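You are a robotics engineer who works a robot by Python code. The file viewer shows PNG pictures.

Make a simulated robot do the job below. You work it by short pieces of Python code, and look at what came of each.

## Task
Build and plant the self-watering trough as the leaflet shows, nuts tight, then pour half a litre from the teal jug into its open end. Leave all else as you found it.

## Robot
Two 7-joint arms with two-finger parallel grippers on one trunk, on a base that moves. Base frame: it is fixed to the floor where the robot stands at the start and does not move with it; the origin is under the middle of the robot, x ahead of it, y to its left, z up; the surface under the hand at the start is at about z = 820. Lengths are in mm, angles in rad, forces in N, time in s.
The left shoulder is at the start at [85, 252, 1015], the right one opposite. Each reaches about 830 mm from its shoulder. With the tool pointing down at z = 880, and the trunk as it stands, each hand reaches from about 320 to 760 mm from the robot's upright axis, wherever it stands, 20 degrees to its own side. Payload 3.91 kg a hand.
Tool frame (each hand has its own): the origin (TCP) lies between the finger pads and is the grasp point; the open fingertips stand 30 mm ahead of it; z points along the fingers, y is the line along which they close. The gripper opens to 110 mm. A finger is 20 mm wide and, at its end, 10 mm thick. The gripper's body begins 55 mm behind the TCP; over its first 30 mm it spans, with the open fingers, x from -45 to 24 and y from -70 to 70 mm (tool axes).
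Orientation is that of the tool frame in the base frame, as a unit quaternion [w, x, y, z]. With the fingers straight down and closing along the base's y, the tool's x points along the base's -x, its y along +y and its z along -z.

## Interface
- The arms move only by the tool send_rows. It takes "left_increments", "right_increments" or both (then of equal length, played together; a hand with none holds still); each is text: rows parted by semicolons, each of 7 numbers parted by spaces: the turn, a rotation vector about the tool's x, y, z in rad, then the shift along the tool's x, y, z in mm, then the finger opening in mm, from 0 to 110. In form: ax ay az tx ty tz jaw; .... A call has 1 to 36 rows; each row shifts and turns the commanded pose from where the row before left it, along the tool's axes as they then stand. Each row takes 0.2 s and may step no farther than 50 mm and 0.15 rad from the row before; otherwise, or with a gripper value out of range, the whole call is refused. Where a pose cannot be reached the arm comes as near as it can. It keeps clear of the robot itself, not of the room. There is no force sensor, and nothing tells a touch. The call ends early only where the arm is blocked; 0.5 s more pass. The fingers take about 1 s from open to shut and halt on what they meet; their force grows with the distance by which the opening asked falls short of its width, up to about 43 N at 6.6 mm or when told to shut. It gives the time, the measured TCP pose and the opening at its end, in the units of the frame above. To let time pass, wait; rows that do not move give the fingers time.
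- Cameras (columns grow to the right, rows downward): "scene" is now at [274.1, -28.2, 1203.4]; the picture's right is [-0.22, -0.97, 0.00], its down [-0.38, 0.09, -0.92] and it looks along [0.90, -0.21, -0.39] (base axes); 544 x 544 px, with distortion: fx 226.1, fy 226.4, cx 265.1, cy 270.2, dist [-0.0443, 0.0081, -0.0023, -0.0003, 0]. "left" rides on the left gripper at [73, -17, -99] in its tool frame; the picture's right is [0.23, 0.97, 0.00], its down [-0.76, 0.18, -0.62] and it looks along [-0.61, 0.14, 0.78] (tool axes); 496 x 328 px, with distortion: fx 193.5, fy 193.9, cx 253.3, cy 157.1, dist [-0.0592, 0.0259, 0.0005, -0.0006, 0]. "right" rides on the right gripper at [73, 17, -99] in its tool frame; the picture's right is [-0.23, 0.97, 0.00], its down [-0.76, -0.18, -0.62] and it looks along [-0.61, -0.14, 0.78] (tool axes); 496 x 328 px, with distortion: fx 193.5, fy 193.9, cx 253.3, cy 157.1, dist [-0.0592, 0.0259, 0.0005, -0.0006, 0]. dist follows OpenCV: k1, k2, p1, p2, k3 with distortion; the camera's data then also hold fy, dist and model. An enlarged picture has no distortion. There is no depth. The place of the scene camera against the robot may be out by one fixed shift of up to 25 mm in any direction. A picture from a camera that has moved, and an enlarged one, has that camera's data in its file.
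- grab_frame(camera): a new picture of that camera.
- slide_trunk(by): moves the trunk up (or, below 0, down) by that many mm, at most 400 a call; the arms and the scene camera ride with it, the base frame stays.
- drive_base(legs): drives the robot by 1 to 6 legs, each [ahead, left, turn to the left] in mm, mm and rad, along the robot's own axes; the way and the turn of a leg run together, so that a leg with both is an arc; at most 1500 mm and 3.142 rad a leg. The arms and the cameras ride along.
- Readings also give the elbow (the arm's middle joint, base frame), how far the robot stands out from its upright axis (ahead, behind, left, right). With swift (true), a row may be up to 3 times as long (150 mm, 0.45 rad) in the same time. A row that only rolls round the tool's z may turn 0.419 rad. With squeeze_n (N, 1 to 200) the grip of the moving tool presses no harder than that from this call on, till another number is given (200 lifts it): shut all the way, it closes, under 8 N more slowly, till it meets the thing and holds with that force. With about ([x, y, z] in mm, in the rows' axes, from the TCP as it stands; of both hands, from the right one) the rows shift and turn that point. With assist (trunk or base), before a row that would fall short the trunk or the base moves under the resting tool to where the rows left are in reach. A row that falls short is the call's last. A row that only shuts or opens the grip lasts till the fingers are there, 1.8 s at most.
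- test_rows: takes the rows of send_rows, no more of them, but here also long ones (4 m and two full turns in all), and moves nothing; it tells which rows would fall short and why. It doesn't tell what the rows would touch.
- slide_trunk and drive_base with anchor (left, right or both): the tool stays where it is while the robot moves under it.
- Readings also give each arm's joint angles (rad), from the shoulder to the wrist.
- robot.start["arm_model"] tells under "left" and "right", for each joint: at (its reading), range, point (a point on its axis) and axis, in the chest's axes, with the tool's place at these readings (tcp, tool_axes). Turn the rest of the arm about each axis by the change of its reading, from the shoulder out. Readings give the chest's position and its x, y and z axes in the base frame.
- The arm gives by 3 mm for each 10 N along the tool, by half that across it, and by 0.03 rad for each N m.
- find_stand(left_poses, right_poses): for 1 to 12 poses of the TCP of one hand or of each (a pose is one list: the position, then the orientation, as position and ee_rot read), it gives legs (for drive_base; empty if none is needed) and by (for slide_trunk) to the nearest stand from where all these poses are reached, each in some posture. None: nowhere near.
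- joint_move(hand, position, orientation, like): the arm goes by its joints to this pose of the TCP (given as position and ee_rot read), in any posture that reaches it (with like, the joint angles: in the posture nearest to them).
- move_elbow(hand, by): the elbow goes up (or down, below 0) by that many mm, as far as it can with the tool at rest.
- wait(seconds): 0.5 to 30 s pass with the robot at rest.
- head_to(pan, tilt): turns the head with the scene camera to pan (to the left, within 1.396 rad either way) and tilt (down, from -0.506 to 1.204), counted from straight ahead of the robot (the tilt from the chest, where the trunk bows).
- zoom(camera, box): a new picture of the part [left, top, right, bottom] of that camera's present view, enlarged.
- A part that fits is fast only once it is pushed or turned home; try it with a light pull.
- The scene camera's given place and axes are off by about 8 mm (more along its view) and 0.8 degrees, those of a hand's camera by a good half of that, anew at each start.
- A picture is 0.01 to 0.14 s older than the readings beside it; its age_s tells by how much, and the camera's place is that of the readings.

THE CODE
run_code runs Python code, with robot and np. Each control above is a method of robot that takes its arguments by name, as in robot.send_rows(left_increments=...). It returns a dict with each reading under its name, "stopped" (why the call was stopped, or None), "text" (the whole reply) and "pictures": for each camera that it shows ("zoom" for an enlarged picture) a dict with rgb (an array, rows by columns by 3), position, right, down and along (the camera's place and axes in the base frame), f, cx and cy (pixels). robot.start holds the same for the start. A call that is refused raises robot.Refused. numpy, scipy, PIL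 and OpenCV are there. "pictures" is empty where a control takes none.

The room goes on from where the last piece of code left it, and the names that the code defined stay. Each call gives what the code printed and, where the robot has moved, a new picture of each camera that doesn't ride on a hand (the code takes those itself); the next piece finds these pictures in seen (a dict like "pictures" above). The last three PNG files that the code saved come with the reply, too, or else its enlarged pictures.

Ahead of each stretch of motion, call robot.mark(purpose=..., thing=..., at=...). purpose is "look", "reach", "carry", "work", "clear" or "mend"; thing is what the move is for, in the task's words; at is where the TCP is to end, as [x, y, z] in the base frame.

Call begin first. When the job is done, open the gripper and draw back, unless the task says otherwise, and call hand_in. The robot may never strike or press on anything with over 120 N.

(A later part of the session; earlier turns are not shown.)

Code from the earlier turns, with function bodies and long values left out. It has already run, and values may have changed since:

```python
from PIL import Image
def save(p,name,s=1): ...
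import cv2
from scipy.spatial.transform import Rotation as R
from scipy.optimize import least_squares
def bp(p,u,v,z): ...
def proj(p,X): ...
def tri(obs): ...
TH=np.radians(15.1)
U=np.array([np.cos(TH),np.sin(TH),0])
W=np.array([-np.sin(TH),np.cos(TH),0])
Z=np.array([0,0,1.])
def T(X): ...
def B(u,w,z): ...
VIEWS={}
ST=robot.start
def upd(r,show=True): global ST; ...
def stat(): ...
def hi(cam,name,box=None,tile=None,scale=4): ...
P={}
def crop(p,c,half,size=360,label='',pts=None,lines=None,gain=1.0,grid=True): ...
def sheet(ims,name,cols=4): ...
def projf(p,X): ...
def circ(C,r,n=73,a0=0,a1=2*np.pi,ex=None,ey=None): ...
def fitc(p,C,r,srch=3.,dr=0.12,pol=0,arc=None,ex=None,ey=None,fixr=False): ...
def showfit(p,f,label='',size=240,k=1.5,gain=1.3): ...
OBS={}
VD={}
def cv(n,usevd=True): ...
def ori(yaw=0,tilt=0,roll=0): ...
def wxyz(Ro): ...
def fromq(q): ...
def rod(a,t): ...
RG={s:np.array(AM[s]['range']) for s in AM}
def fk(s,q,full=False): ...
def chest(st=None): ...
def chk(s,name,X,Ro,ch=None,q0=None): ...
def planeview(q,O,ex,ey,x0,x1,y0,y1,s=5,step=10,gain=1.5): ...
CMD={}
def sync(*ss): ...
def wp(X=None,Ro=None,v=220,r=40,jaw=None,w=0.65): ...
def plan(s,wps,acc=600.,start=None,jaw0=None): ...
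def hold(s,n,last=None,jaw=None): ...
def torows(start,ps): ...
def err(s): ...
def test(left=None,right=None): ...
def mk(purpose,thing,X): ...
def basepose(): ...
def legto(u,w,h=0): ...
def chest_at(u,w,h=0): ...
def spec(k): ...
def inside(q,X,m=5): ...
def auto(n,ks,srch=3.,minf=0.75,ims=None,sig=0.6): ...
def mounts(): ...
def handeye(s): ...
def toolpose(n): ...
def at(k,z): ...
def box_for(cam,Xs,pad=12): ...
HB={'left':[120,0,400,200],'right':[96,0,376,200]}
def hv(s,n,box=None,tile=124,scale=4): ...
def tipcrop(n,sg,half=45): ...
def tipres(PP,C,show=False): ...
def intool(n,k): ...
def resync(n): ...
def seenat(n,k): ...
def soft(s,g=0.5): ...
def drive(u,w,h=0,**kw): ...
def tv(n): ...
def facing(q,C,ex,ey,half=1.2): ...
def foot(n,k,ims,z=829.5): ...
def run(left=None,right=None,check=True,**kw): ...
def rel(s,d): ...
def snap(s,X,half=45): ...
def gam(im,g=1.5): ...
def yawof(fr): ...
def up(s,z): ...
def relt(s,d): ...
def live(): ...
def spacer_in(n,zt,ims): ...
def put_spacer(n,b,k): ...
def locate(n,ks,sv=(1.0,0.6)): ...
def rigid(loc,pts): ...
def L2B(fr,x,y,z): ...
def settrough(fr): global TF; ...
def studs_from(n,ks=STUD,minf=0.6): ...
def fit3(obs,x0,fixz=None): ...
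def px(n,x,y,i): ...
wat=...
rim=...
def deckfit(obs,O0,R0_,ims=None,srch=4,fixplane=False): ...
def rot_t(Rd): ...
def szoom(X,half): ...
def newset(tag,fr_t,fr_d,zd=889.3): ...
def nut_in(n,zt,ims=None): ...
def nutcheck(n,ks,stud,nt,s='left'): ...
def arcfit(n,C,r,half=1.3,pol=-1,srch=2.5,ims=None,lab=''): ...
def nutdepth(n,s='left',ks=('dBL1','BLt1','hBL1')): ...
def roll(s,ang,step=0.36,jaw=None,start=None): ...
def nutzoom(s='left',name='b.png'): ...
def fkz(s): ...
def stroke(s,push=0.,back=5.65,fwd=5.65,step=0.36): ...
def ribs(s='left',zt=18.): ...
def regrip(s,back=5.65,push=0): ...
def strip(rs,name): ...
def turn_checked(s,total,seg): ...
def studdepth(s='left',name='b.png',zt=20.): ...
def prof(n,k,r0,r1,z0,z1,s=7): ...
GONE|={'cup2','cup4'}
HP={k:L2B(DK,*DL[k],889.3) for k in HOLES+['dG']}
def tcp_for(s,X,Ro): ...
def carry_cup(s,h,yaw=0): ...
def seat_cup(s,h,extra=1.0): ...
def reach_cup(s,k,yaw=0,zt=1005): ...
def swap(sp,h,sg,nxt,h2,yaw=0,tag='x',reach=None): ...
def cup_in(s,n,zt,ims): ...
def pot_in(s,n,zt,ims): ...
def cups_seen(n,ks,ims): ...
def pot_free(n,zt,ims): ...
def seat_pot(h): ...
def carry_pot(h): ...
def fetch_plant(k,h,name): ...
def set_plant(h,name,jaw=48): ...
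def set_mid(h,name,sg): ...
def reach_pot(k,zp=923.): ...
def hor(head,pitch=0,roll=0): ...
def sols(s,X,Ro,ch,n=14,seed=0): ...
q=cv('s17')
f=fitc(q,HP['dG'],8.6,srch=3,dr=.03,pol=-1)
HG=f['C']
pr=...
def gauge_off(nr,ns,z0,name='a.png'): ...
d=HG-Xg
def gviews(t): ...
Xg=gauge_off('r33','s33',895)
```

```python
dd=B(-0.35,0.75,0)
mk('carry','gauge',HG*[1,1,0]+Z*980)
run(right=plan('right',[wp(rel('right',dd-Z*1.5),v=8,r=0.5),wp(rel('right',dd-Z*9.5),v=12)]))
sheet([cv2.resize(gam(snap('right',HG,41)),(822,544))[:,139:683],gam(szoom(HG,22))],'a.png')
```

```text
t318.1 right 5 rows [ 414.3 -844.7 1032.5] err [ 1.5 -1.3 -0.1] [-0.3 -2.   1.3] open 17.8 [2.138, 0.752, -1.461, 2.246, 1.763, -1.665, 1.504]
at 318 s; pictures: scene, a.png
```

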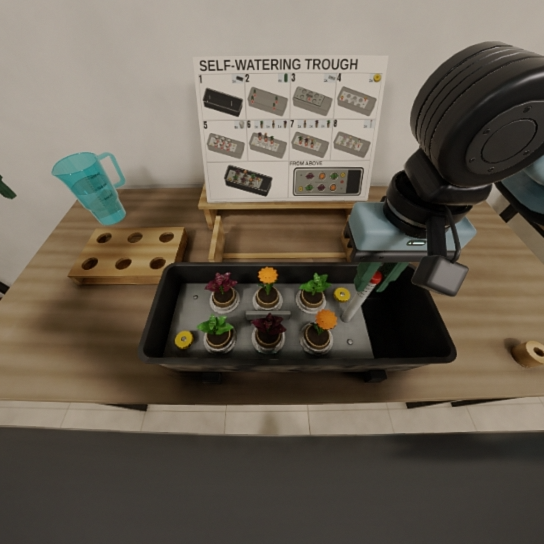

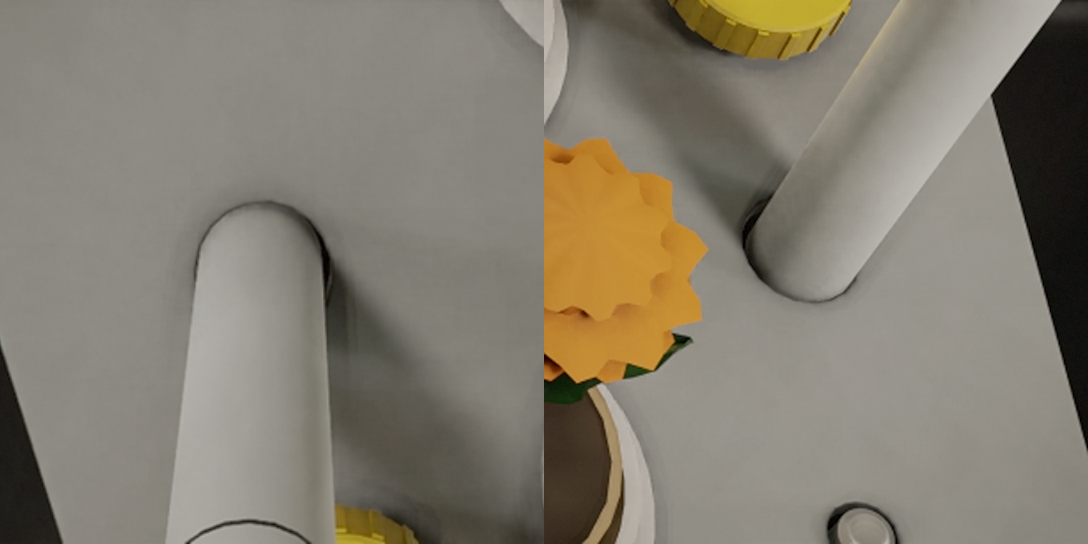

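```python
mk('carry','gauge',HG*[1,1,0]+Z*978)
run(right=plan('right',[wp(rel('right',B(-0.1,0.9,-55)),v=55)]))
im1=gam(snap('right',CMD['right'][0]-Z*30,80))
mk('clear','gauge',up('right',1050))
run(right=hold('right',1,jaw=40),check=False)
sheet([im1,gam(snap('right',CMD['right'][0]-Z*30,80))],'a.png')
```

```text
t319.7 right 6 rows [ 413.5 -844.   978.2] err [ 0.9 -1.5  0.6] [-0.3 -2.   1.3] open 17.8 [2.03, 0.759, -1.55, 2.267, 1.606, -1.59, 1.508]
t320.2 right 1 rows [ 413.3 -842.4  976.5] err [ 0.7  0.1 -1.1] [-2.   0.3  1.3] open 39.8 [2.028, 0.757, -1.552, 2.269, 1.602, -1.588, 1.508]
at 320 s; pictures: scene, a.png
```

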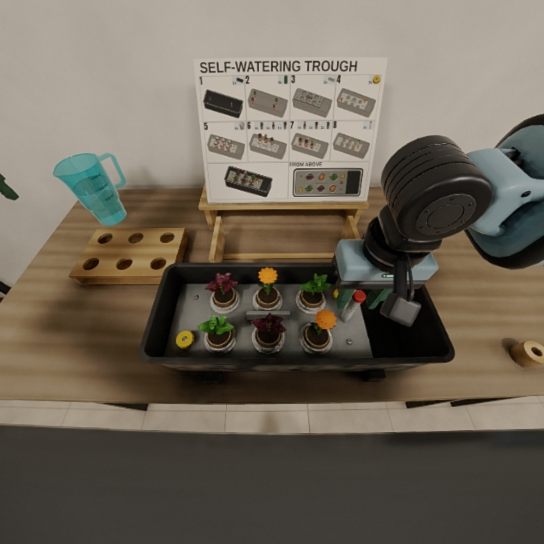

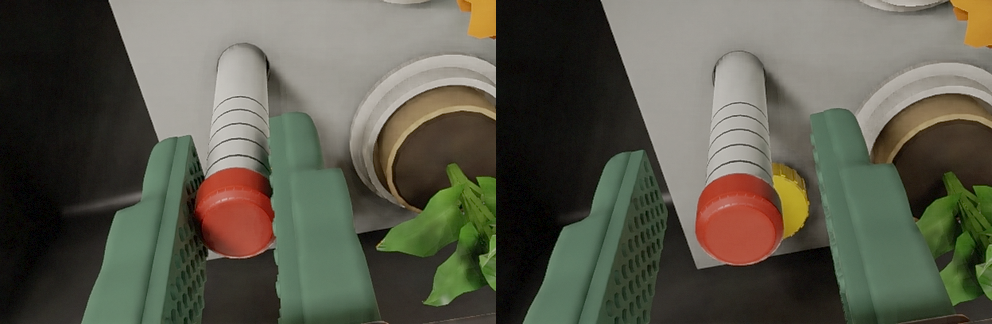

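```python
q=cv('s16');sc_=1.2
def p16(x,y): return np.array([x,y])/sc_
def fit3(obs,x0,fixz=None,fixc=None):
    def res(x):
        C=np.array([*(x[:2] if fixc is None else fixc[:2]),fixz if fixz else x[2]]);o=[]
        for n,pts in obs.items():
            q=QV[n]
            for p_ in pts:
                X=bp(q,*p_,C[2]);d=X-C;Y=C+d/np.linalg.norm(d)*x[3];tg=projf(q,Y+np.cross(Z,d)*0.01)-projf(q,Y);e=projf(q,Y)-p_
                o.append((e[0]*tg[1]-e[1]*tg[0])/np.linalg.norm(tg)*900/q['f'])
        return np.r_[o,1e-3*(x-x0)]
    s=least_squares(res,x0,loss='soft_l1');return s.x,s.fun[:-4]
QV={n:cv(n) for n in('s16','s5','r0','s0','s2')}
rim['s16']=[p16(*a) for a in[(350,118),(270,130),(200,160),(430,133),(460,165),(440,205),(380,250),(320,270)]]
x,e=fit3(rim,np.r_[B(785,-198,998),50]);print('rim',T(x[:3]),x[3],e);JR=x
wat['s16']=[p16(*a) for a in[(258,392),(300,335),(380,295),(465,283),(530,300),(552,335),(510,380),(430,420),(330,435)]]
x,e=fit3(wat,np.r_[B(785,-198,935),45]);print('water',T(x[:3]),x[3],e);JW=x
x,e=fit3(dict(s16=[p16(*a) for a in[(500,654),(535,659),(600,647),(650,617),(676,580)]]),np.r_[B(785,-198,820),37],fixz=820);print('base',T(x[:3]),x[3],e);JB=x
ims=[]
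for n in('s16','r0','s0'):
    q=QV[n];c=B(790,-200,920);Ls=[(projf(q,circ(a[:3],a[3])),(255,0,255)) for a in(JR,JW,JB)]
    ims.append(crop(q,projf(q,c),140*q['f']/((c-q['position'])@q['along']),600,n,gain=1.2,lines=Ls))
sheet(ims,'a.png',3)
```

```text
rim [ 823.5 -168.9  974. ] 58.60697861920501 [-0.6  0.1 -0.4 -0.8 -1.7 -0.7  4.3 11.1 -8.   5.4 -4.7 26.1 29.7 27.3  0.1  0.4 -2.7 -3.1 -0.6  1.4  4.2  2.7]
water [ 781.9 -206.4  935.4] 48.484539817572816 [ -0.3   3.5   0.2 -13.5  -6.9   0.6  -0.1  -0.2  -4.1   0.3  -2.1   0.   -0.5   0.7   0.1   0.1   5.2   1.3   0.9   0.6]
base [ 783.8 -205.   820. ] 41.22279637522972 [ 0.1 -0.2  0.3 -0.2  0. ]
at 320 s; pictures: a.png
```

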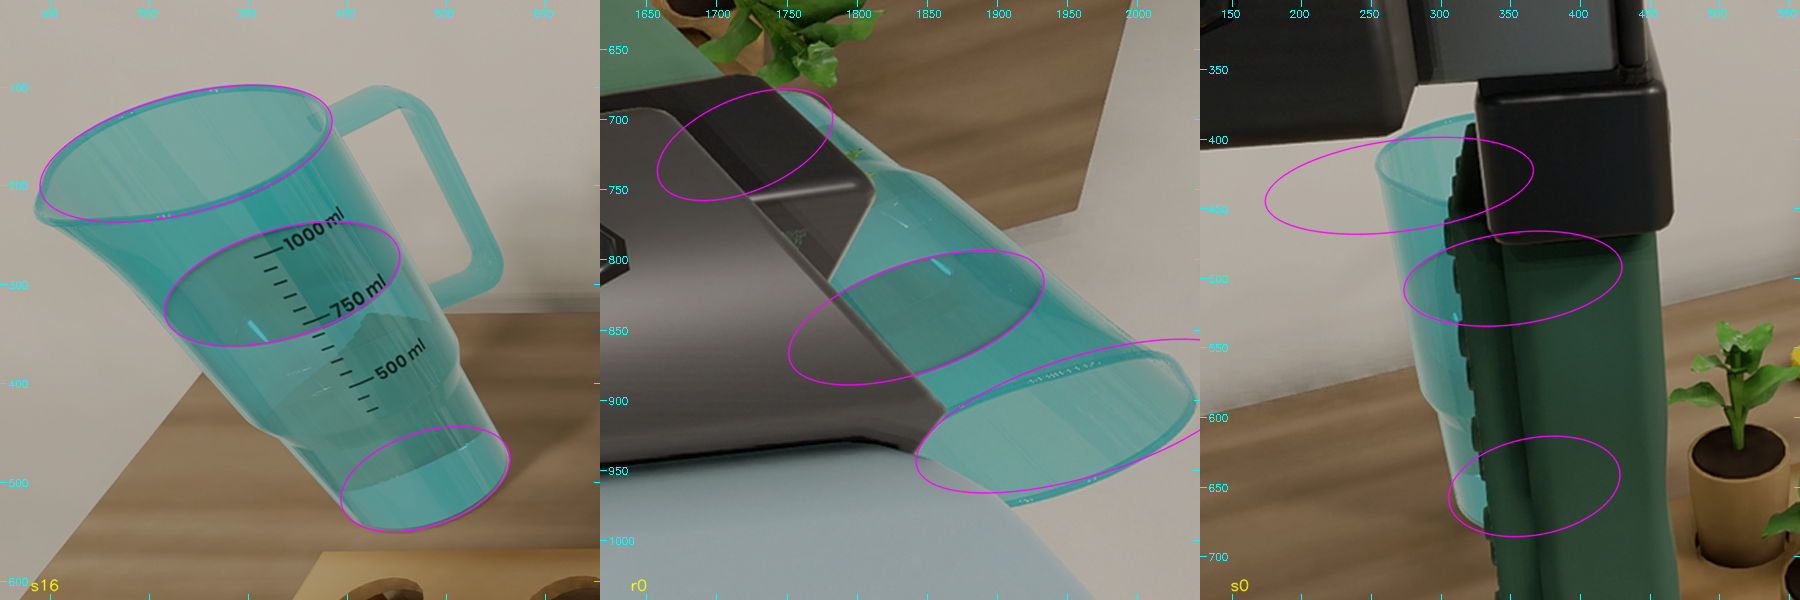

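```python
rim['s0']=[(253,418),(275,393),(315,383)]
x,e=fit3(rim,np.r_[B(783,-205,998),53]);print('rim',T(x[:3]),x[3],e);JR=x
P['jug']=B(783,-205.5,0);GONE.add('jug')
sheet([prof('s16','jug',-85,125,790,1030,5)],'a.png')
sheet([prof('r0','jug',-100,100,790,1030,3),prof('s0','jug',-100,100,790,1030,3)],'b.png')
```

```text
rim [ 774.2 -209.2  998.3] 55.817033446492644 [ 0.9  0.9 -0.5 -3.7 -5.7 -0.8 -0.2  0.8 -4.9  2.6  0.8 -0.1  3.8  1.4  1.2  0.7 -3.3 -1.2  0.2  0.2  1.9 -0.4]
at 320 s; pictures: a.png, b.png
```

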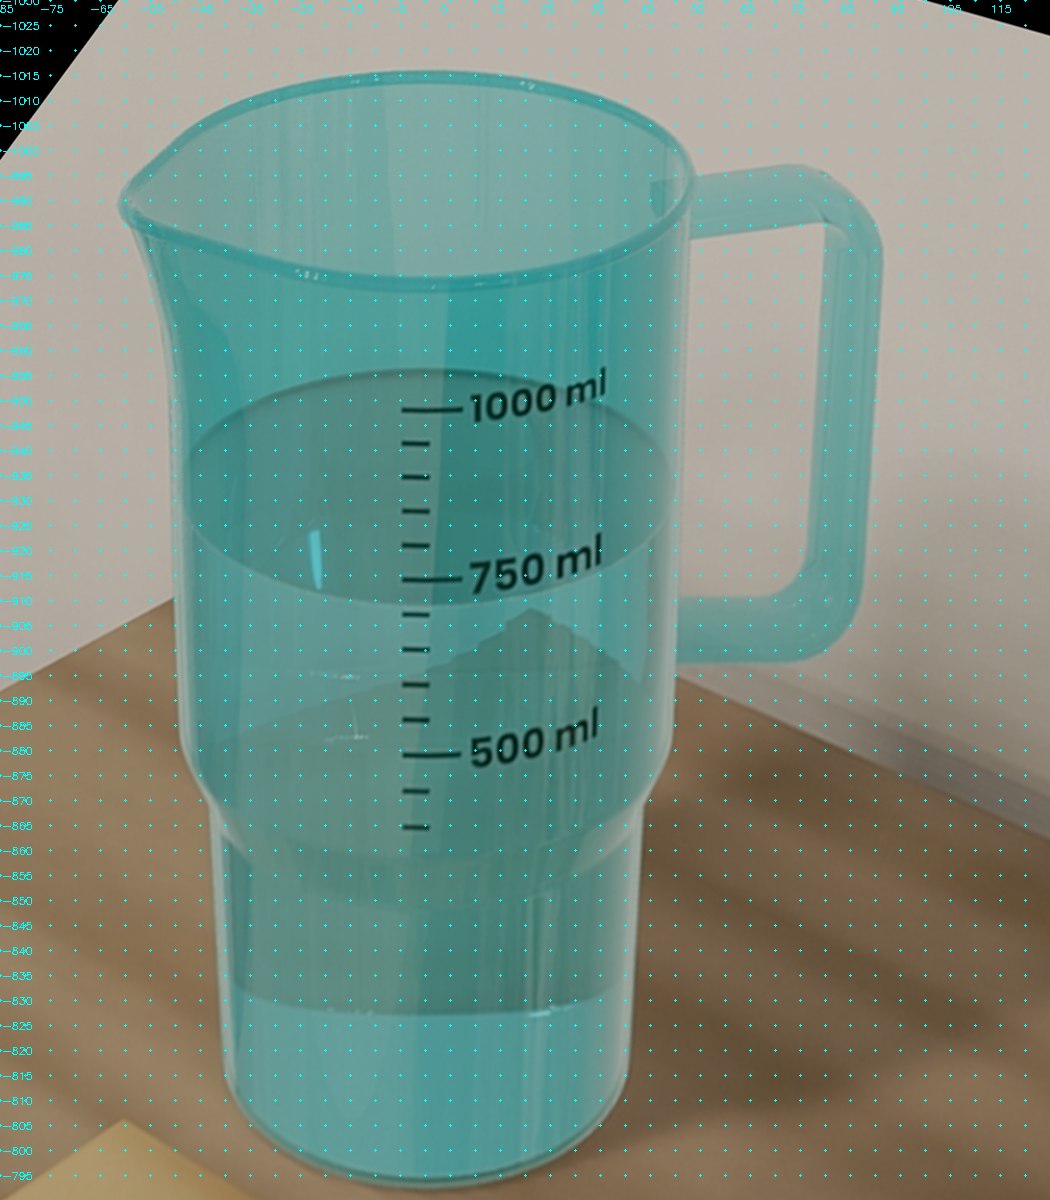

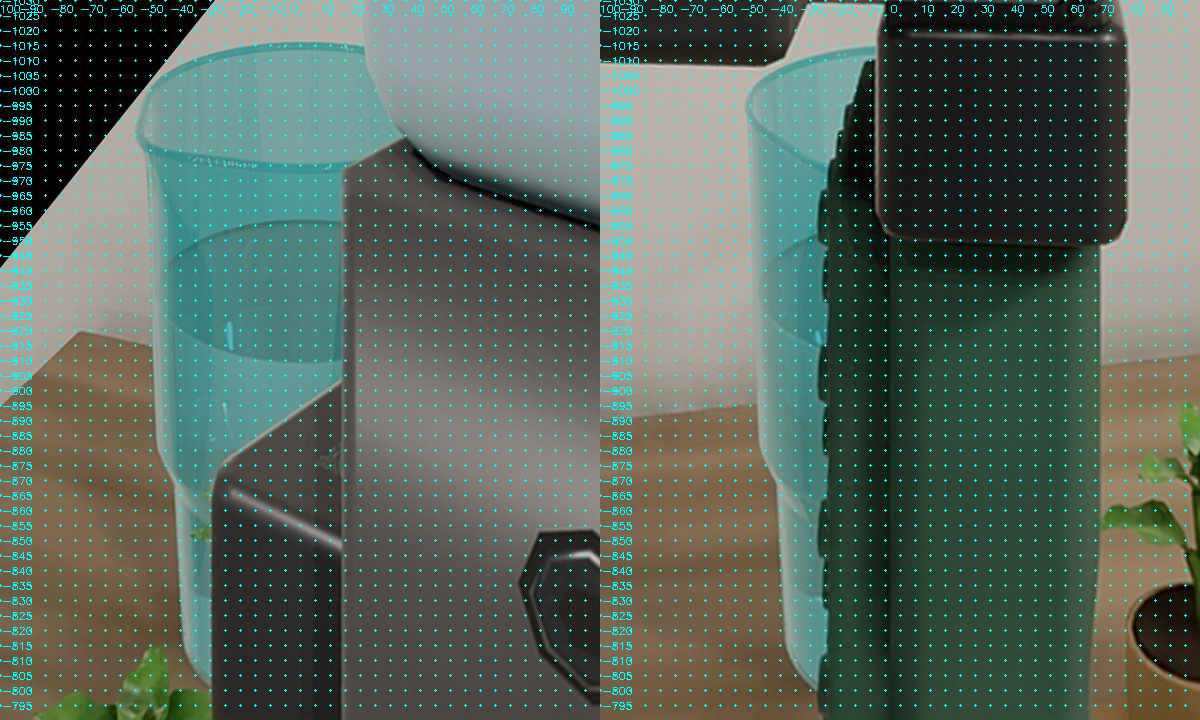

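```python
q=cv('s16');JC=B(783,-205.5,0);dv=q['position']-JC;dist=np.hypot(*dv[:2]);cz=q['position'][2]
def truez(za,r): return cz-(cz-za)*(dist-r)/dist
marks={1000:948,750:914.2,500:879,400:864.7};MZ={v:truez(z,np.interp(z,[864,948],[49.7,51.8])) for v,z in marks.items()};print(MZ,'water',truez(909.3,49.5))
PZ=np.array([825.0,870,882,924,956,995]);PR=np.array([39.0,41.9,47.9,49.2,50.2,51.3])
g=np.arange(-63,63,0.75)+0.375;gz=np.arange(825,995,0.5)+0.25
GX,GY,GZ=np.meshgrid(g,g,gz,indexing='ij');an=np.abs(np.arctan2(GY,GX))
Rr=np.interp(GZ,PZ,PR)+9*np.clip((GZ-950)/45,0,1)**2*np.exp(-(an/0.38)**2)
m=np.hypot(GX,GY)<Rr;VX,VZ=GX[m].astype(np.float32),GZ[m].astype(np.float32);dV=0.75*0.75*0.5/1000
del GX,GY,GZ,an,Rr,m
def vol_level(z): return (VZ<z).sum()*dV
print({v:round(vol_level(z)) for v,z in MZ.items()},vol_level(truez(909.3,49.5)))
def vol_tilt(t,lip=(60.3,995),head=0):
    t=np.radians(t);return ((VZ*np.cos(t)-VX*np.sin(t))<lip[1]*np.cos(t)-lip[0]*np.sin(t)+head).sum()*dV
for t in(35,40,45,50,55,60,65,68,70,72,74,76,78,80): print(t,round(vol_tilt(t)),round(vol_tilt(t,(51.3,995))),end=' | ')
print()
np.set_printoptions(precision=2)
def ik_elbow(s,X,Ro,q0,ch,ze):
    co,cR=ch
    def res(q):
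        x,Rm,pts,axs=fk(s,q,True);return np.r_[co+cR@x-X,300*R.from_matrix(cR@Rm@Ro.as_matrix().T).as_rotvec(),0.1*((co+cR@pts[3])[2]-ze)]
    r_=least_squares(res,np.clip(q0,RG[s][:,0]+.03,RG[s][:,1]-.03),bounds=(RG[s][:,0]+.02,RG[s][:,1]-.02));x,Rm,pts,axs=fk(s,r_.x,True)
    return r_.x,np.linalg.norm(r_.fun[:6]),co+cR@pts[3],co+cR@pts[5]
NH=56;nv=B(np.cos(np.radians(NH)),np.sin(np.radians(NH)),0)
q0=np.array([1.4,0.5,-1.2,1.3,-0.4,-1.6,-1.5])
for GS in((120,-690),(120,-620)):
  for nm,X,ze in(('grasp',JC+Z*935,1020),('pre',JC+Z*935-nv*75,1020),('A',JC+Z*1120-nv*150,1100),('lift',JC+Z*1130,1100)):
    qq,e,el,wr=ik_elbow('left',X,hor(NH),q0,chest_at(*GS),ze);print(GS,nm,'%.0f'%e,qq,np.round(T(el)),np.round(T(wr)))
for PS,hd in(((-100,-1150),0),((-80,-1050),-10),((-40,-1000),-20)):
  for rl,z in((0,1130),(45,1010),(75,1020)):
    X=B(413,-935,z)-B(np.cos(np.radians(hd+90)),np.sin(np.radians(hd+90)),0)*75
    qq,e,el,wr=ik_elbow('left',X,hor(hd,0,rl),q0,chest_at(*PS),z-60);print(PS,hd,rl,'%.0f'%e,qq,np.round(T(el)),np.round(T(wr)))
np.set_printoptions(precision=1)
```

```text
{1000: np.float64(971.7750197205677), 750: np.float64(939.9316760135362), 500: np.float64(906.6867207402836), 400: np.float64(893.1568682317785)} water 934.6270949029731
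{1000: 995, 750: 741, 500: 487, 400: 387} 698.94225
35 847 899 | 40 783 844 | 45 709 781 | 50 624 707 | 55 529 622 | 60 416 524 | 65 292 405 | 68 221 331 | 70 177 284 | 72 136 238 | 74 99 194 | 76 66 153 | 78 38 115 | 80 16 81 | 
(120, -690) grasp 0 [ 1.45  0.73 -1.33  1.27 -0.37 -1.52 -1.32] [ 409. -236. 1020.] [ 677. -363.  935.]
(120, -690) pre 0 [ 1.46  0.73 -1.42  1.51 -0.34 -1.76 -1.32] [ 408. -234. 1020.] [ 635. -425.  935.]
(120, -690) A 2 [ 1.45  0.67 -0.96  1.9  -0.51 -1.99 -1.95] [ 422. -248. 1025.] [ 593. -486. 1120.]
(120, -690) lift 0 [ 1.74  0.85 -1.24  1.52 -0.19 -1.61 -1.69] [ 413. -205. 1100.] [ 677. -363. 1130.]
(120, -620) grasp 0 [ 1.5   0.62 -1.42  1.3  -0.33 -1.67 -1.32] [ 432. -196. 1020.] [ 677. -363.  935.]
(120, -620) pre 0 [ 1.52  0.59 -1.51  1.49 -0.3  -1.9  -1.31] [ 437. -204. 1020.] [ 635. -425.  935.]
(120, -620) A 1 [ 1.36  0.4  -0.84  1.84 -0.78 -1.99 -2.14] [ 441. -257.  982.] [ 594. -487. 1120.]
(120, -620) lift 0 [ 1.77  0.72 -1.29  1.55 -0.2  -1.77 -1.69] [ 440. -167. 1100.] [ 677. -363. 1130.]
(-100, -1150) 0 0 0 [ 1.67  0.69 -1.32  2.39 -0.18 -1.66 -1.78] [ 220. -707. 1070.] [  223. -1010.  1130.]
(-100, -1150) 0 45 0 [ 1.15  0.65 -1.19  2.27 -0.59 -1.42 -1.04] [ 151. -716.  950.] [  223. -1010.  1010.]
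(-100, -1150) 0 75 0 [ 1.2   0.66 -1.21  2.29 -0.56 -1.45 -0.51] [ 159. -714.  960.] [  223. -1010.  1020.]
(-80, -1050) -10 0 0 [ 1.72  0.44 -1.41  2.37 -0.19 -1.71 -1.78] [ 279. -680. 1070.] [ 213. -976. 1130.]
(-80, -1050) -10 45 0 [ 1.27  0.46 -1.39  2.25 -0.6  -1.47 -1.04] [ 211. -673.  950.] [ 213. -976. 1010.]
(-80, -1050) -10 75 0 [ 1.31  0.46 -1.4   2.27 -0.57 -1.5  -0.51] [ 219. -673.  960.] [ 213. -976. 1020.]
(-40, -1000) -20 0 0 [ 1.73  0.34 -1.46  2.45 -0.19 -1.73 -1.78] [ 329. -663. 1070.] [ 209. -940. 1130.]
(-40, -1000) -20 45 0 [ 1.3   0.4  -1.52  2.33 -0.62 -1.47 -1.04] [ 260. -642.  950.] [ 209. -941. 1010.]
(-40, -1000) -20 75 0 [ 1.34  0.4  -1.53  2.34 -0.59 -1.5  -0.51] [ 269. -644.  960.] [ 209. -940. 1020.]
at 320 s; pictures: none, as the robot has not moved
```

```python
np.set_printoptions(precision=2)
ch=chest()
for nm,X,ze in(('grasp',JC+Z*935,1020),('pre',JC+Z*935-nv*70,1020),('A',JC+Z*1090-nv*70,1080),('lift',JC+Z*1130,1100)):
    qq,e,el,wr=ik_elbow('left',X,hor(NH),q0,ch,ze);print(nm,'%.0f'%e,qq,np.round(T(el)),np.round(T(wr)))
def jpath(q1,q2,n=11):
    co,cR=chest()
    for t in np.linspace(0,1,n):
        x,Rm,pts,axs=fk('left',np.array(q1)*(1-t)+np.array(q2)*t,True);print('  %.1f'%t,'tip',np.round(T(co+cR@(x+30*Rm[:,2]))),'wr',np.round(T(co+cR@pts[5])),'el',np.round(T(co+cR@pts[3])))
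XA=B(690,-250,1100);qA_,e,el,wr=ik_elbow('left',XA,hor(NH-8),q0,ch,1090);print(qA_,e)
jpath(ST['left_joint angles'],qA_)
np.set_printoptions(precision=1)
```

```text
grasp 0 [ 1.53  0.46 -1.24  0.74 -0.45 -1.24 -1.31] [ 384. -316. 1020.] [ 677. -363.  935.]
pre 0 [ 1.52  0.54 -1.38  1.09 -0.35 -1.53 -1.32] [ 371. -290. 1020.] [ 638. -421.  935.]
A 0 [ 1.71  0.65 -1.27  1.34 -0.26 -1.63 -1.63] [ 376. -258. 1080.] [ 638. -421. 1090.]
lift 0 [ 1.78  0.62 -1.19  1.09 -0.26 -1.39 -1.7 ] [ 385. -266. 1100.] [ 677. -363. 1130.]
[ 1.69  0.89 -1.29  1.71 -0.2  -1.62 -1.62] 1.167979578891336e-13
  0.0 tip [ 469. -272. 1079.] wr [ 471. -271. 1299.] el [ 210. -126. 1218.]
  0.1 tip [ 521. -346. 1079.] wr [ 485. -283. 1286.] el [ 226. -131. 1215.]
  0.2 tip [ 567. -415. 1100.] wr [ 499. -295. 1271.] el [ 241. -137. 1210.]
  0.3 tip [ 610. -467. 1139.] wr [ 511. -308. 1255.] el [ 256. -143. 1202.]
  0.4 tip [ 651. -492. 1184.] wr [ 523. -320. 1236.] el [ 270. -149. 1192.]
  0.5 tip [ 690. -487. 1225.] wr [ 534. -333. 1217.] el [ 283. -156. 1180.]
  0.6 tip [ 726. -454. 1250.] wr [ 543. -345. 1196.] el [ 295. -163. 1165.]
  0.7 tip [ 752. -400. 1249.] wr [ 550. -357. 1173.] el [ 306. -171. 1149.]
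  0.8 tip [ 762. -337. 1220.] wr [ 556. -369. 1150.] el [ 314. -179. 1131.]
  0.9 tip [ 749. -275. 1167.] wr [ 560. -380. 1125.] el [ 321. -187. 1111.]
  1.0 tip [ 710. -228. 1100.] wr [ 563. -391. 1100.] el [ 325. -195. 1090.]
at 320 s; pictures: none, as the robot has not moved
```

```python
soft('right',0.6)
mk('clear','gauge',B(430,-1130,1085))
run(right=plan('right',[wp(up('right',1065),None,r=30,v=160),wp(B(430,-1130,1085),ori(0))]))
XA=JC+Z*1080-nv*75
qq,e,el,wr=ik_elbow('left',XA,hor(NH),q0,chest(),1085)
mk('reach','teal jug',JC+Z*935)
r=upd(robot.joint_move(hand='left',position=list(map(float,XA)),orientation=wxyz(hor(NH)),like=[float(a) for a in qq]));print(qq)
CMD['left']=(XA,hor(NH));print(err('left'));soft('right',0.3)
hv('left','l34',[100,0,400,200]);save(VIEWS['l34'],'a.png',.8)
```

```text
t323.1 right 11 rows [  428.9 -1130.8  1083.7] err [-1.1 -0.8 -1.3] [ 4.  -0.5  1.3] open 39.8 [2.087, 1.445, -1.293, 1.998, 1.74, -1.892, 0.581]
t 328.8 stop None base [  46.5 -691.7] 0.0015 trunk [-419.0, 95.0] chest [  82.5 -688.  1165. ]
  left [ 738.6 -269.1 1081. ] [-0.41, 0.574, 0.412, 0.577] 110.2 [1.702, 0.648, -1.304, 1.347, -0.257, -1.642, -1.59] elb [ 373.6 -257.1 1081.5]
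  right [  429.4 -1130.4  1084. ] [0.0, -0.132, 0.991, 0.002] 39.8 [2.107, 1.443, -1.311, 1.998, 1.742, -1.892, 0.583] elb [  174.7 -1264.8  1170.4]
[ 1.7  0.7 -1.3  1.3 -0.2 -1.6 -1.6]
(array([-2.5, -1.4,  1. ]), array([-1.2, -5. , -0.6]))
at 329 s; pictures: scene, a.png
```

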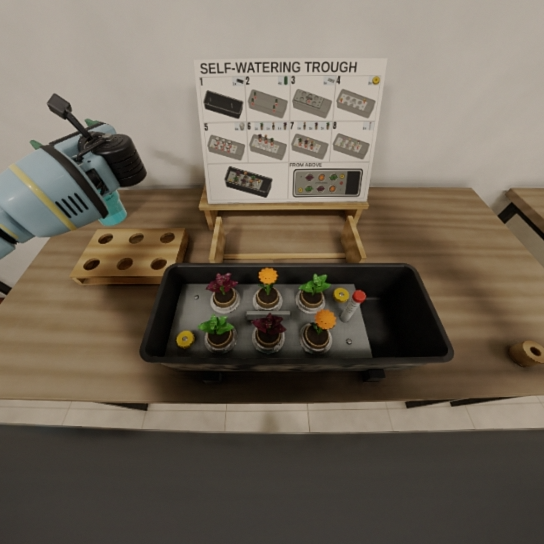

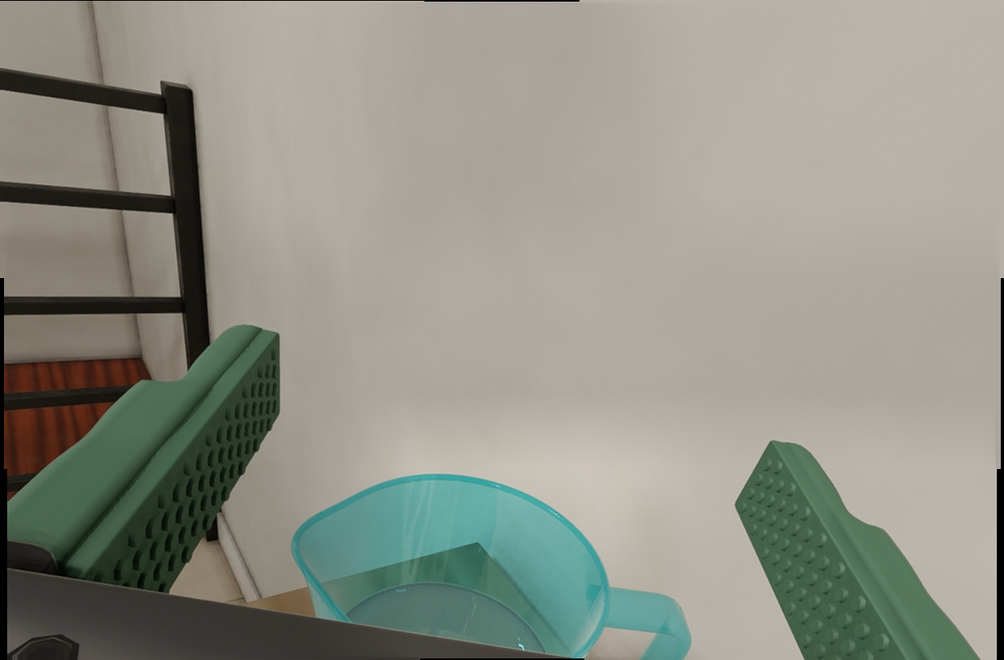

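```python
soft('left',0.6)
mk('reach','teal jug',JC+Z*935)
run(left=plan('left',[wp(JC+Z*935-nv*75,hor(NH),v=150)]));print('elbow',T(ST['left_elbow']))
hv('left','l35',[60,0,460,200]);q=cv('l35')
def jug_lines(q,O,Rj,levels=((820,40.5),(870,43.3),(882,49.3),(935,50.7),(995,52.3))):
    M=Rj.as_matrix();return [(projf(q,circ(O+M[:,2]*(z-820),r,ex=M[:,0],ey=M[:,1])),(255,0,255)) for z,r in levels]
RJ0=R.from_rotvec([0,0,TH+np.radians(NH+90)])
H_,W_=q['rgb'].shape[:2];im=crop(q,(W_/2,H_/2),W_/2,W_,lines=jug_lines(q,JC+Z*820,RJ0))[(W_-H_)//2:(W_+H_)//2]
Image.fromarray(im).save('a.png')
```

```text
t330.5 left 6 rows [ 742.  -264.7  933.5] err [ 0.9  3.  -1.5] [-0.7  5.8  1.4] open 110.2 [1.497, 0.534, -1.347, 1.091, -0.375, -1.531, -1.335]
elbow [ 367.8 -292.5 1015.3]
at 330 s; pictures: scene, a.png
```

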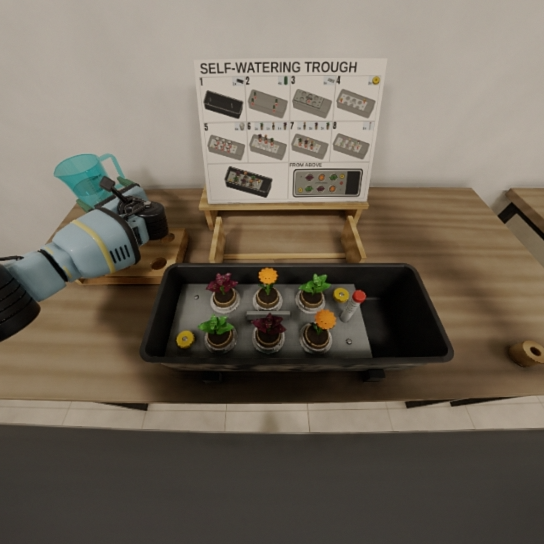

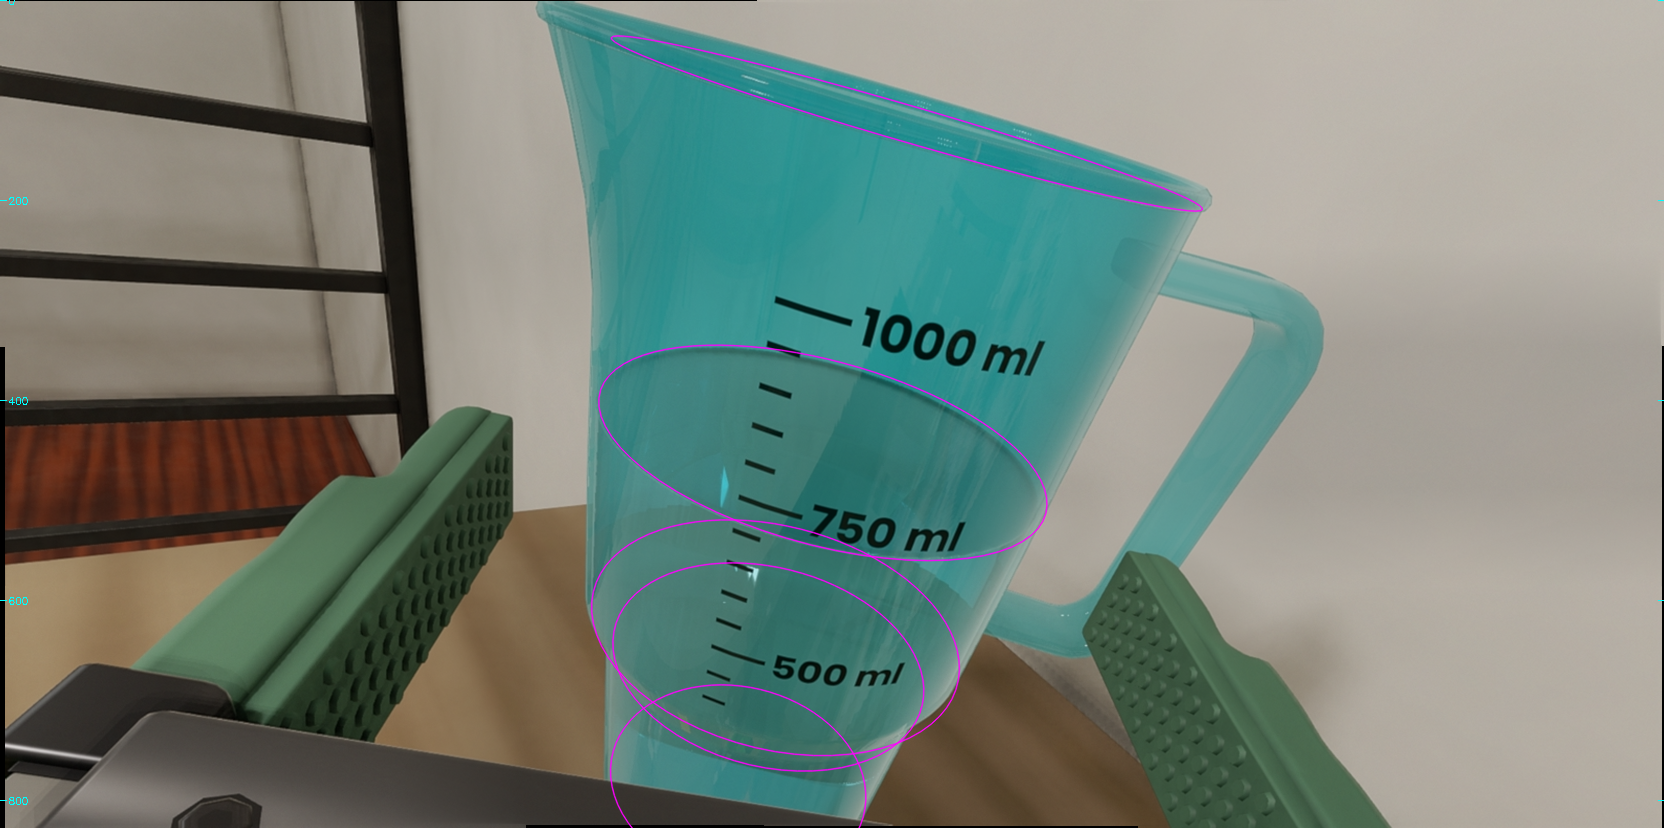

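```python
print(ST.keys())
stat()
```

```text
dict_keys(['stopped', 'text', 'time_s', 'left_position', 'left_ee_rot', 'left_opening', 'left_joint angles', 'left_elbow', 'right_position', 'right_ee_rot', 'right_opening', 'right_joint angles', 'right_elbow', "left joints allow a turn about the tool's z of", 'trunk travel left (down, up)', 'robot x, y, heading', 'stands out', 'chest position', 'chest axes', 'head pan, tilt', 'pictures'])
t 330.5 stop None base [  46.5 -691.7] 0.0015 trunk [-419.0, 95.0] chest [  82.5 -688.  1165.1]
  left [ 742.  -264.7  933.5] [-0.412, 0.577, 0.411, 0.573] 110.2 [1.497, 0.534, -1.347, 1.091, -0.375, -1.531, -1.335] elb [ 367.8 -292.5 1015.3]
  right [  429.4 -1130.4  1084.2] [0.0, -0.132, 0.991, 0.001] 39.8 [2.107, 1.443, -1.311, 1.998, 1.742, -1.892, 0.583] elb [  174.7 -1264.8  1170.4]
at 330 s; pictures: none, as the robot has not moved
```

```python
print(HB)
q=cv('l35');print(q['rgb'].shape)
im=q['rgb'].copy()
for L,c in jug_lines(q,JC+Z*820-Z*JC[2],RJ0): cv2.polylines(im,[np.round(L).astype(np.int32)],False,c,1,cv2.LINE_AA)
Image.fromarray(im).save('a.png')
```

```text
{'left': [120, 0, 400, 200], 'right': [96, 0, 376, 200]}
(828, 1664, 3)
at 330 s; pictures: a.png
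```

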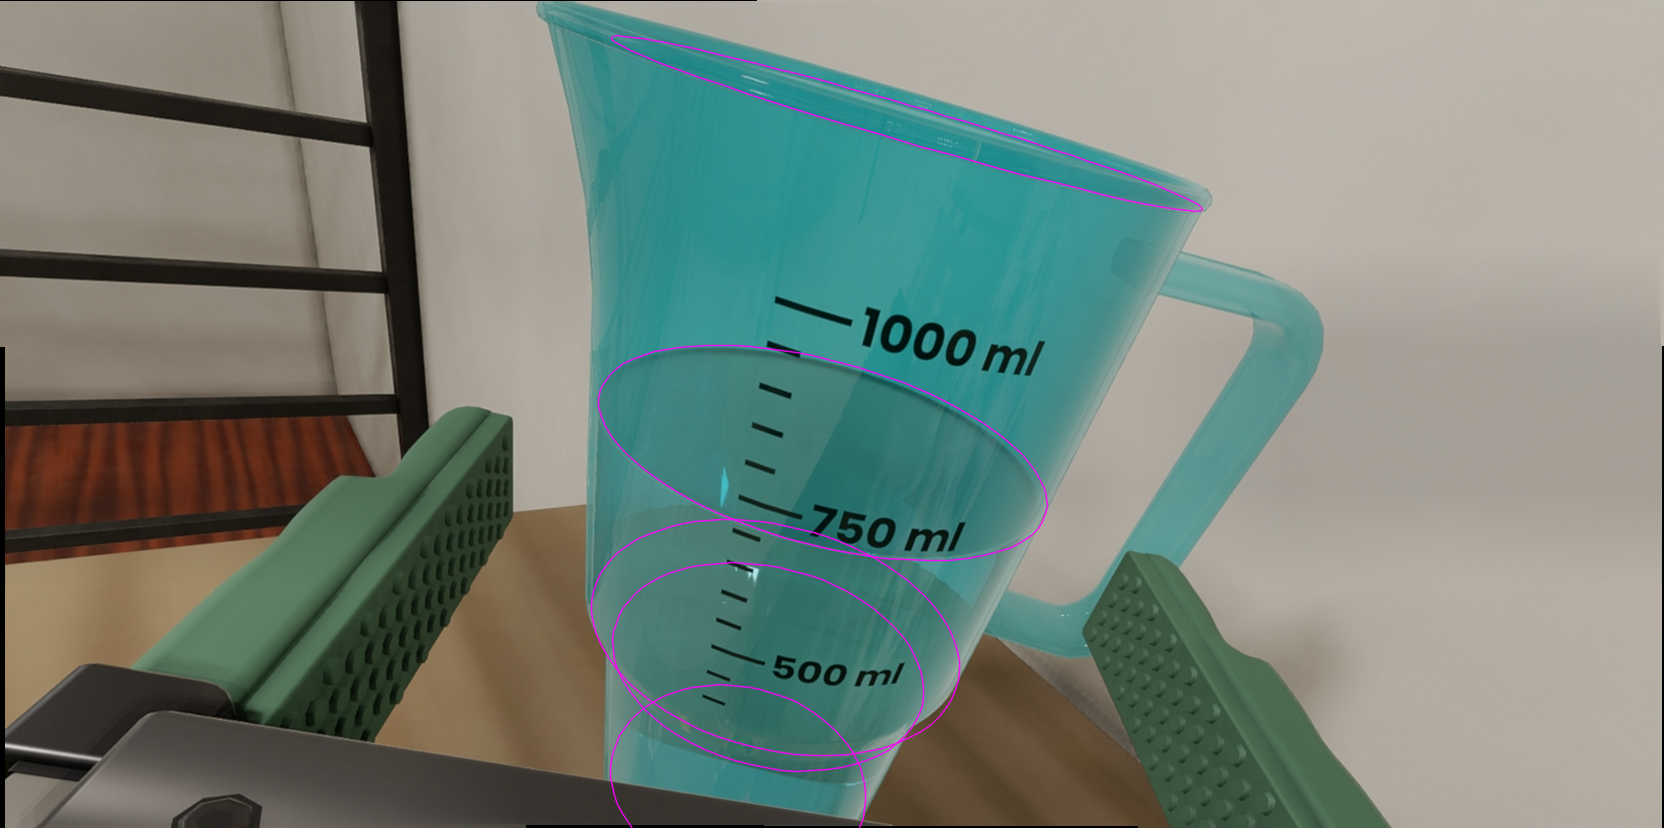

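```python
Xt,Rt=toolpose('l35')
print('toolpose',T(Xt),'reading',T(ST['left_position']),'CMD',T(CMD['left'][0]))
print('jug in tool',Rt.inv().apply(JC+Z*935-Xt), 'rot err',T((Rt*hor(NH).inv()).as_rotvec())*1000)
Rr=fromq(ST['left_ee_rot']);print('by reading',Rr.inv().apply(JC+Z*935-np.array(ST['left_position'])),T((Rr*hor(NH).inv()).as_rotvec())*1000)
print('by cmd',CMD['left'][1].inv().apply(JC+Z*935-CMD['left'][0]))
q=cv('l35')
lat=np.cross(Z,nv)
im=planeview(q,JC,-lat,-Z,-75,110,-1010,-860,s=7,step=10,gain=1.2)
Image.fromarray(im).save('a.png')
print(JC,RJ0.as_matrix(),PZ,PR)
```

```text
toolpose [ 741.6 -265.   933. ] reading [ 742.  -264.7  933.5] CMD [ 741.1 -267.7  935. ]
jug in tool [ 2.2  1.1 72.4] rot err [-1.   4.9  1. ]
by reading [ 1.8  1.  72. ] [-0.7  5.8  1.4]
by cmd [-0.  0. 75.]
[809.5   5.6   0. ] [[-0.9 -0.3  0. ]
 [ 0.3 -0.9  0. ]
 [ 0.   0.   1. ]] [825. 870. 882. 924. 956. 995.] [39.  41.9 47.9 49.2 50.2 51.3]
at 330 s; pictures: a.png
```

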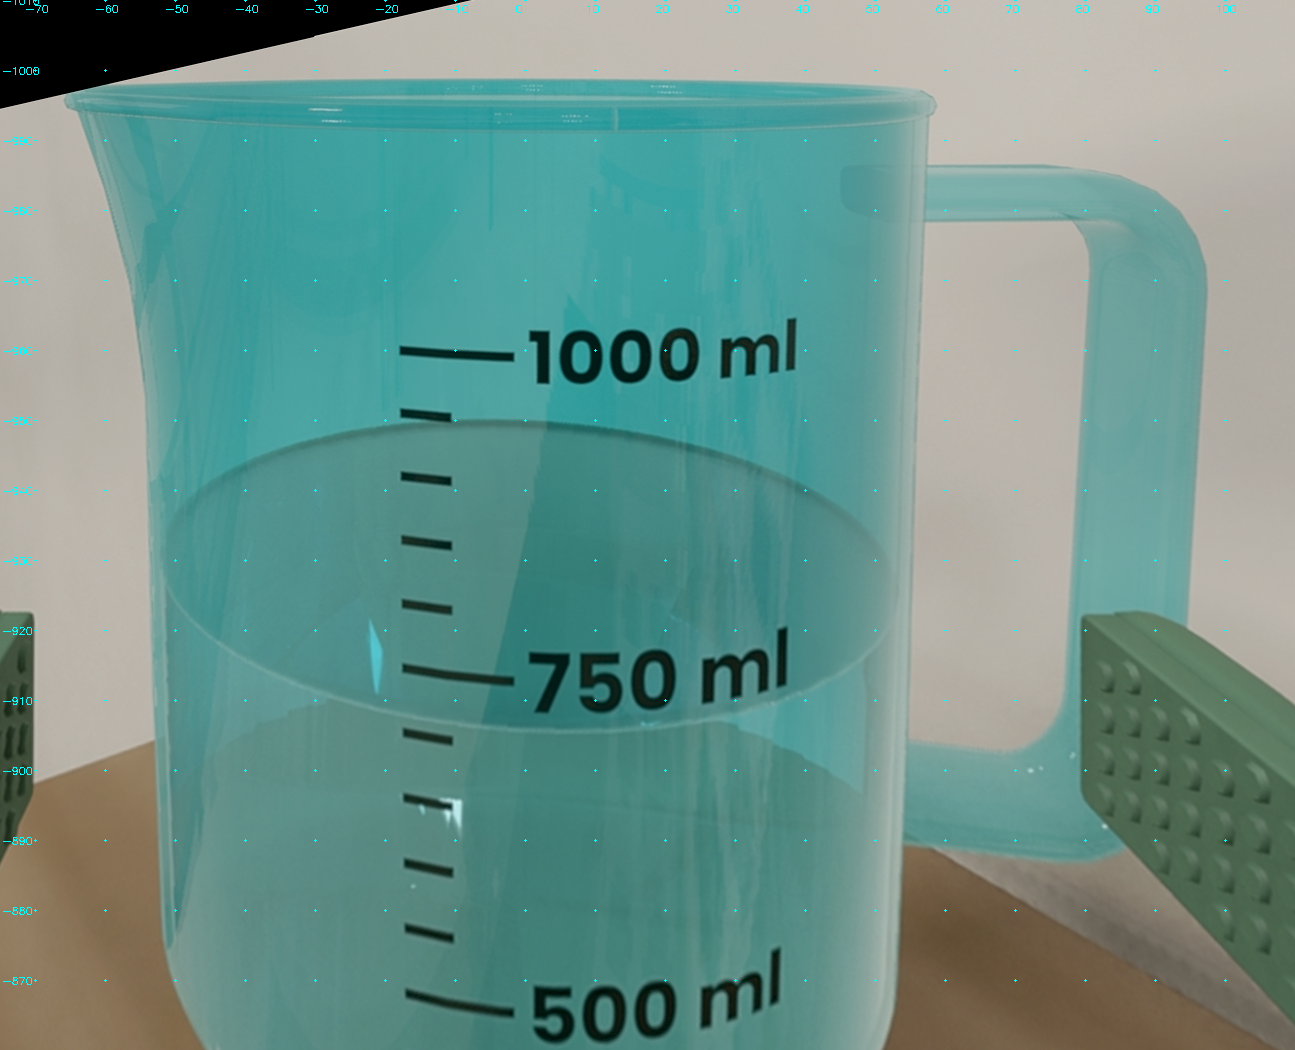

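```python
soft('left',0.6)
Xg=JC+Z*935-nv*2.0
mk('reach','teal jug',Xg)
p=plan('left',[wp(Xg,hor(NH),v=90,r=0)],300)
r=run(left=p,squeeze_n=200)
hv('left','l36',[60,0,470,215])
Xt,Rt=toolpose('l36')
print('jug in tool',Rt.inv().apply(JC+Z*935-Xt), 'rot err',T((Rt*hor(NH).inv()).as_rotvec())*1000)
q=cv('l36');im=q['rgb'].copy()
for L,c in jug_lines(q,JC+Z*820,RJ0): cv2.polylines(im,[np.round(L).astype(np.int32)],False,c,1,cv2.LINE_AA)
Image.fromarray(im).save('a.png')
```

```text
t332.0 left 6 rows [ 782.2 -208.8  935.2] err [ 0.3 -1.6  0.2] [-2.3  2.2  1.4] open 110.2 [1.555, 0.457, -1.333, 0.733, -0.382, -1.26, -1.285]
jug in tool [-0.3 -1.4  2.6] rot err [-1.7  2.2  0.9]
at 332 s; pictures: scene, a.png
```

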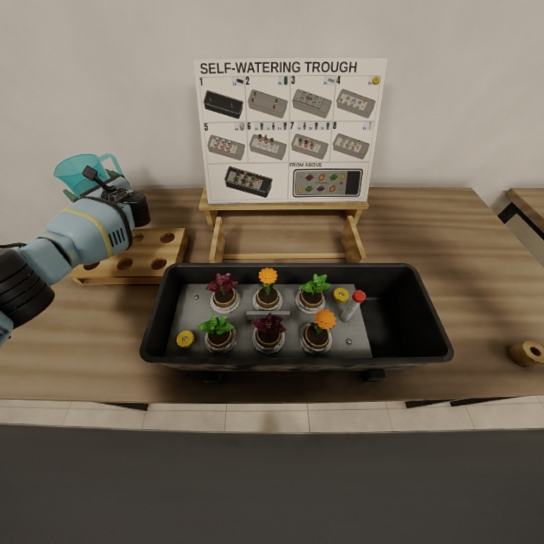

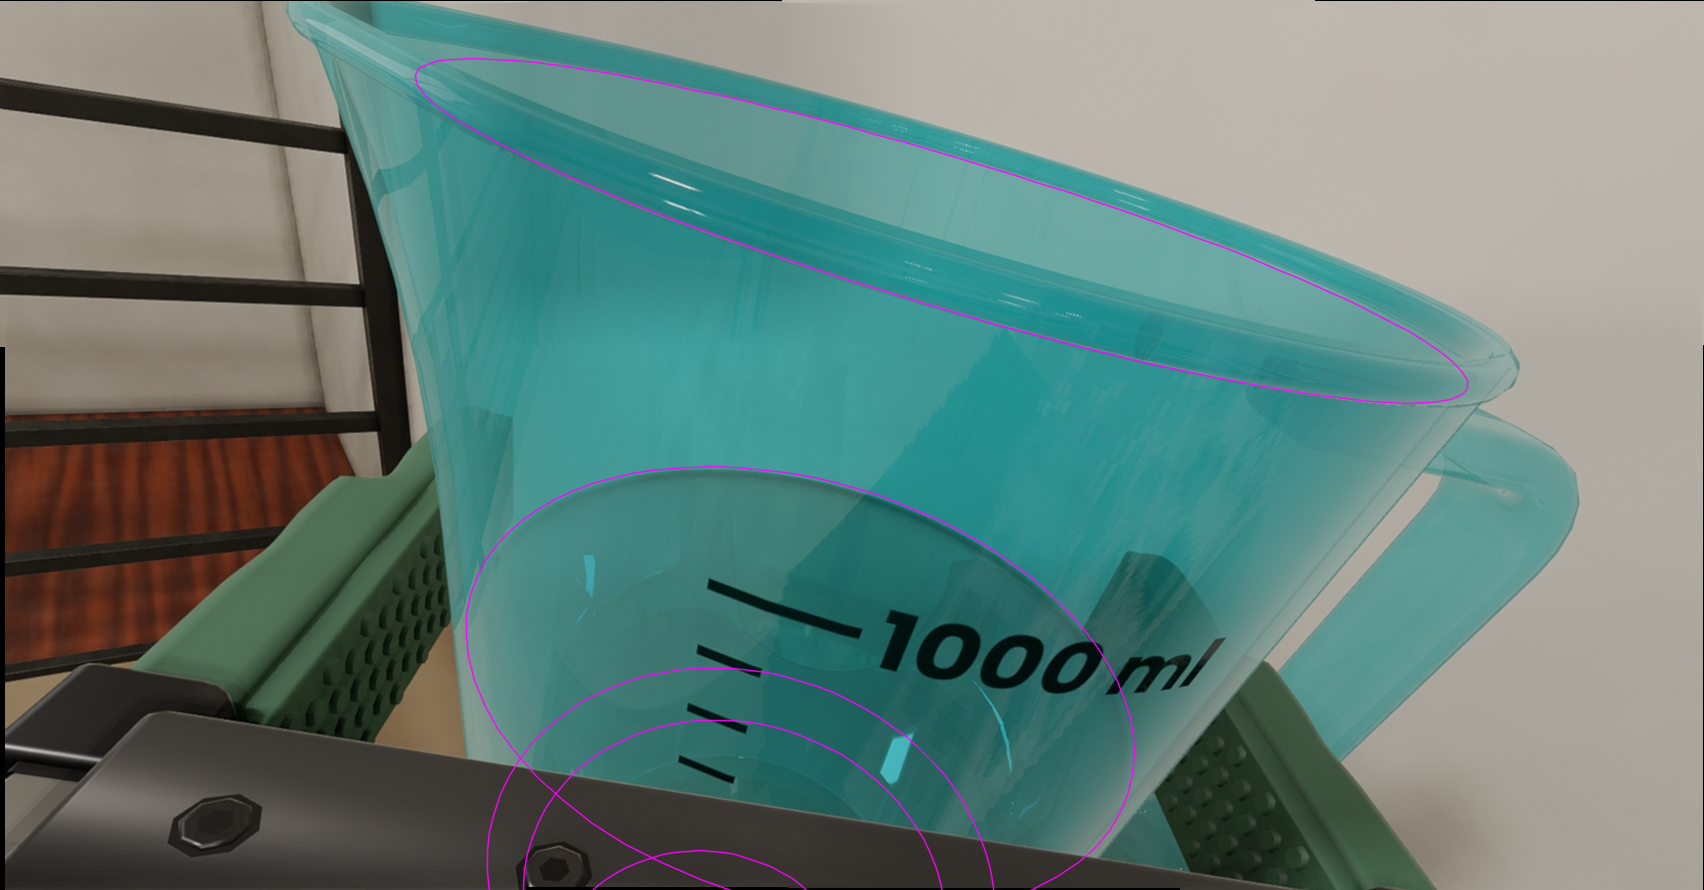

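```python
mk('reach','teal jug',JC+Z*935)
X0,R0=CMD['left']
lat=np.cross(Z,nv)
p=[(X0+lat*1.2+nv*1.5,R0,104)]+[(X0+lat*1.2+nv*1.5,R0,85)]*4
r=run(left=p,squeeze_n=200)
hv('left','l37',[60,0,470,215])
Xt,Rt=toolpose('l37')
print('jug in tool',Rt.inv().apply(JC+Z*935-Xt), 'rot err',T((Rt*hor(NH).inv()).as_rotvec())*1000)
q=cv('l37');im=q['rgb'].copy()
for L,c in jug_lines(q,JC+Z*820,RJ0): cv2.polylines(im,[np.round(L).astype(np.int32)],False,c,1,cv2.LINE_AA)
Image.fromarray(im).save('a.png')
print([ (k,v['cam']) for k,v in VIEWS.items() if v['cam']=='scene'])
print(ST['stands out'])
```

```text
t333.1 left 5 rows [ 781.9 -207.1  936.4] err [ 0.2 -1.9  1.4] [-0.  -0.   0.2] open 101.4 [1.555, 0.459, -1.333, 0.735, -0.382, -1.258, -1.281]
jug in tool [-1.4 -0.   1.8] rot err [-0.1  1.5  0.6]
[('s0', 'scene'), ('s1', 'scene'), ('s2', 'scene'), ('s3', 'scene'), ('s4', 'scene'), ('s5', 'scene'), ('s6', 'scene'), ('s7', 'scene'), ('s8', 'scene'), ('s9', 'scene'), ('s10', 'scene'), ('s11', 'scene'), ('s12', 'scene'), ('s13', 'scene'), ('s14', 'scene'), ('s15', 'scene'), ('s16', 'scene'), ('s17', 'scene'), ('s18', 'scene'), ('s33', 'scene')]
[806.0, 283.0, 540.0, 646.0]
at 333 s; pictures: scene, a.png
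```

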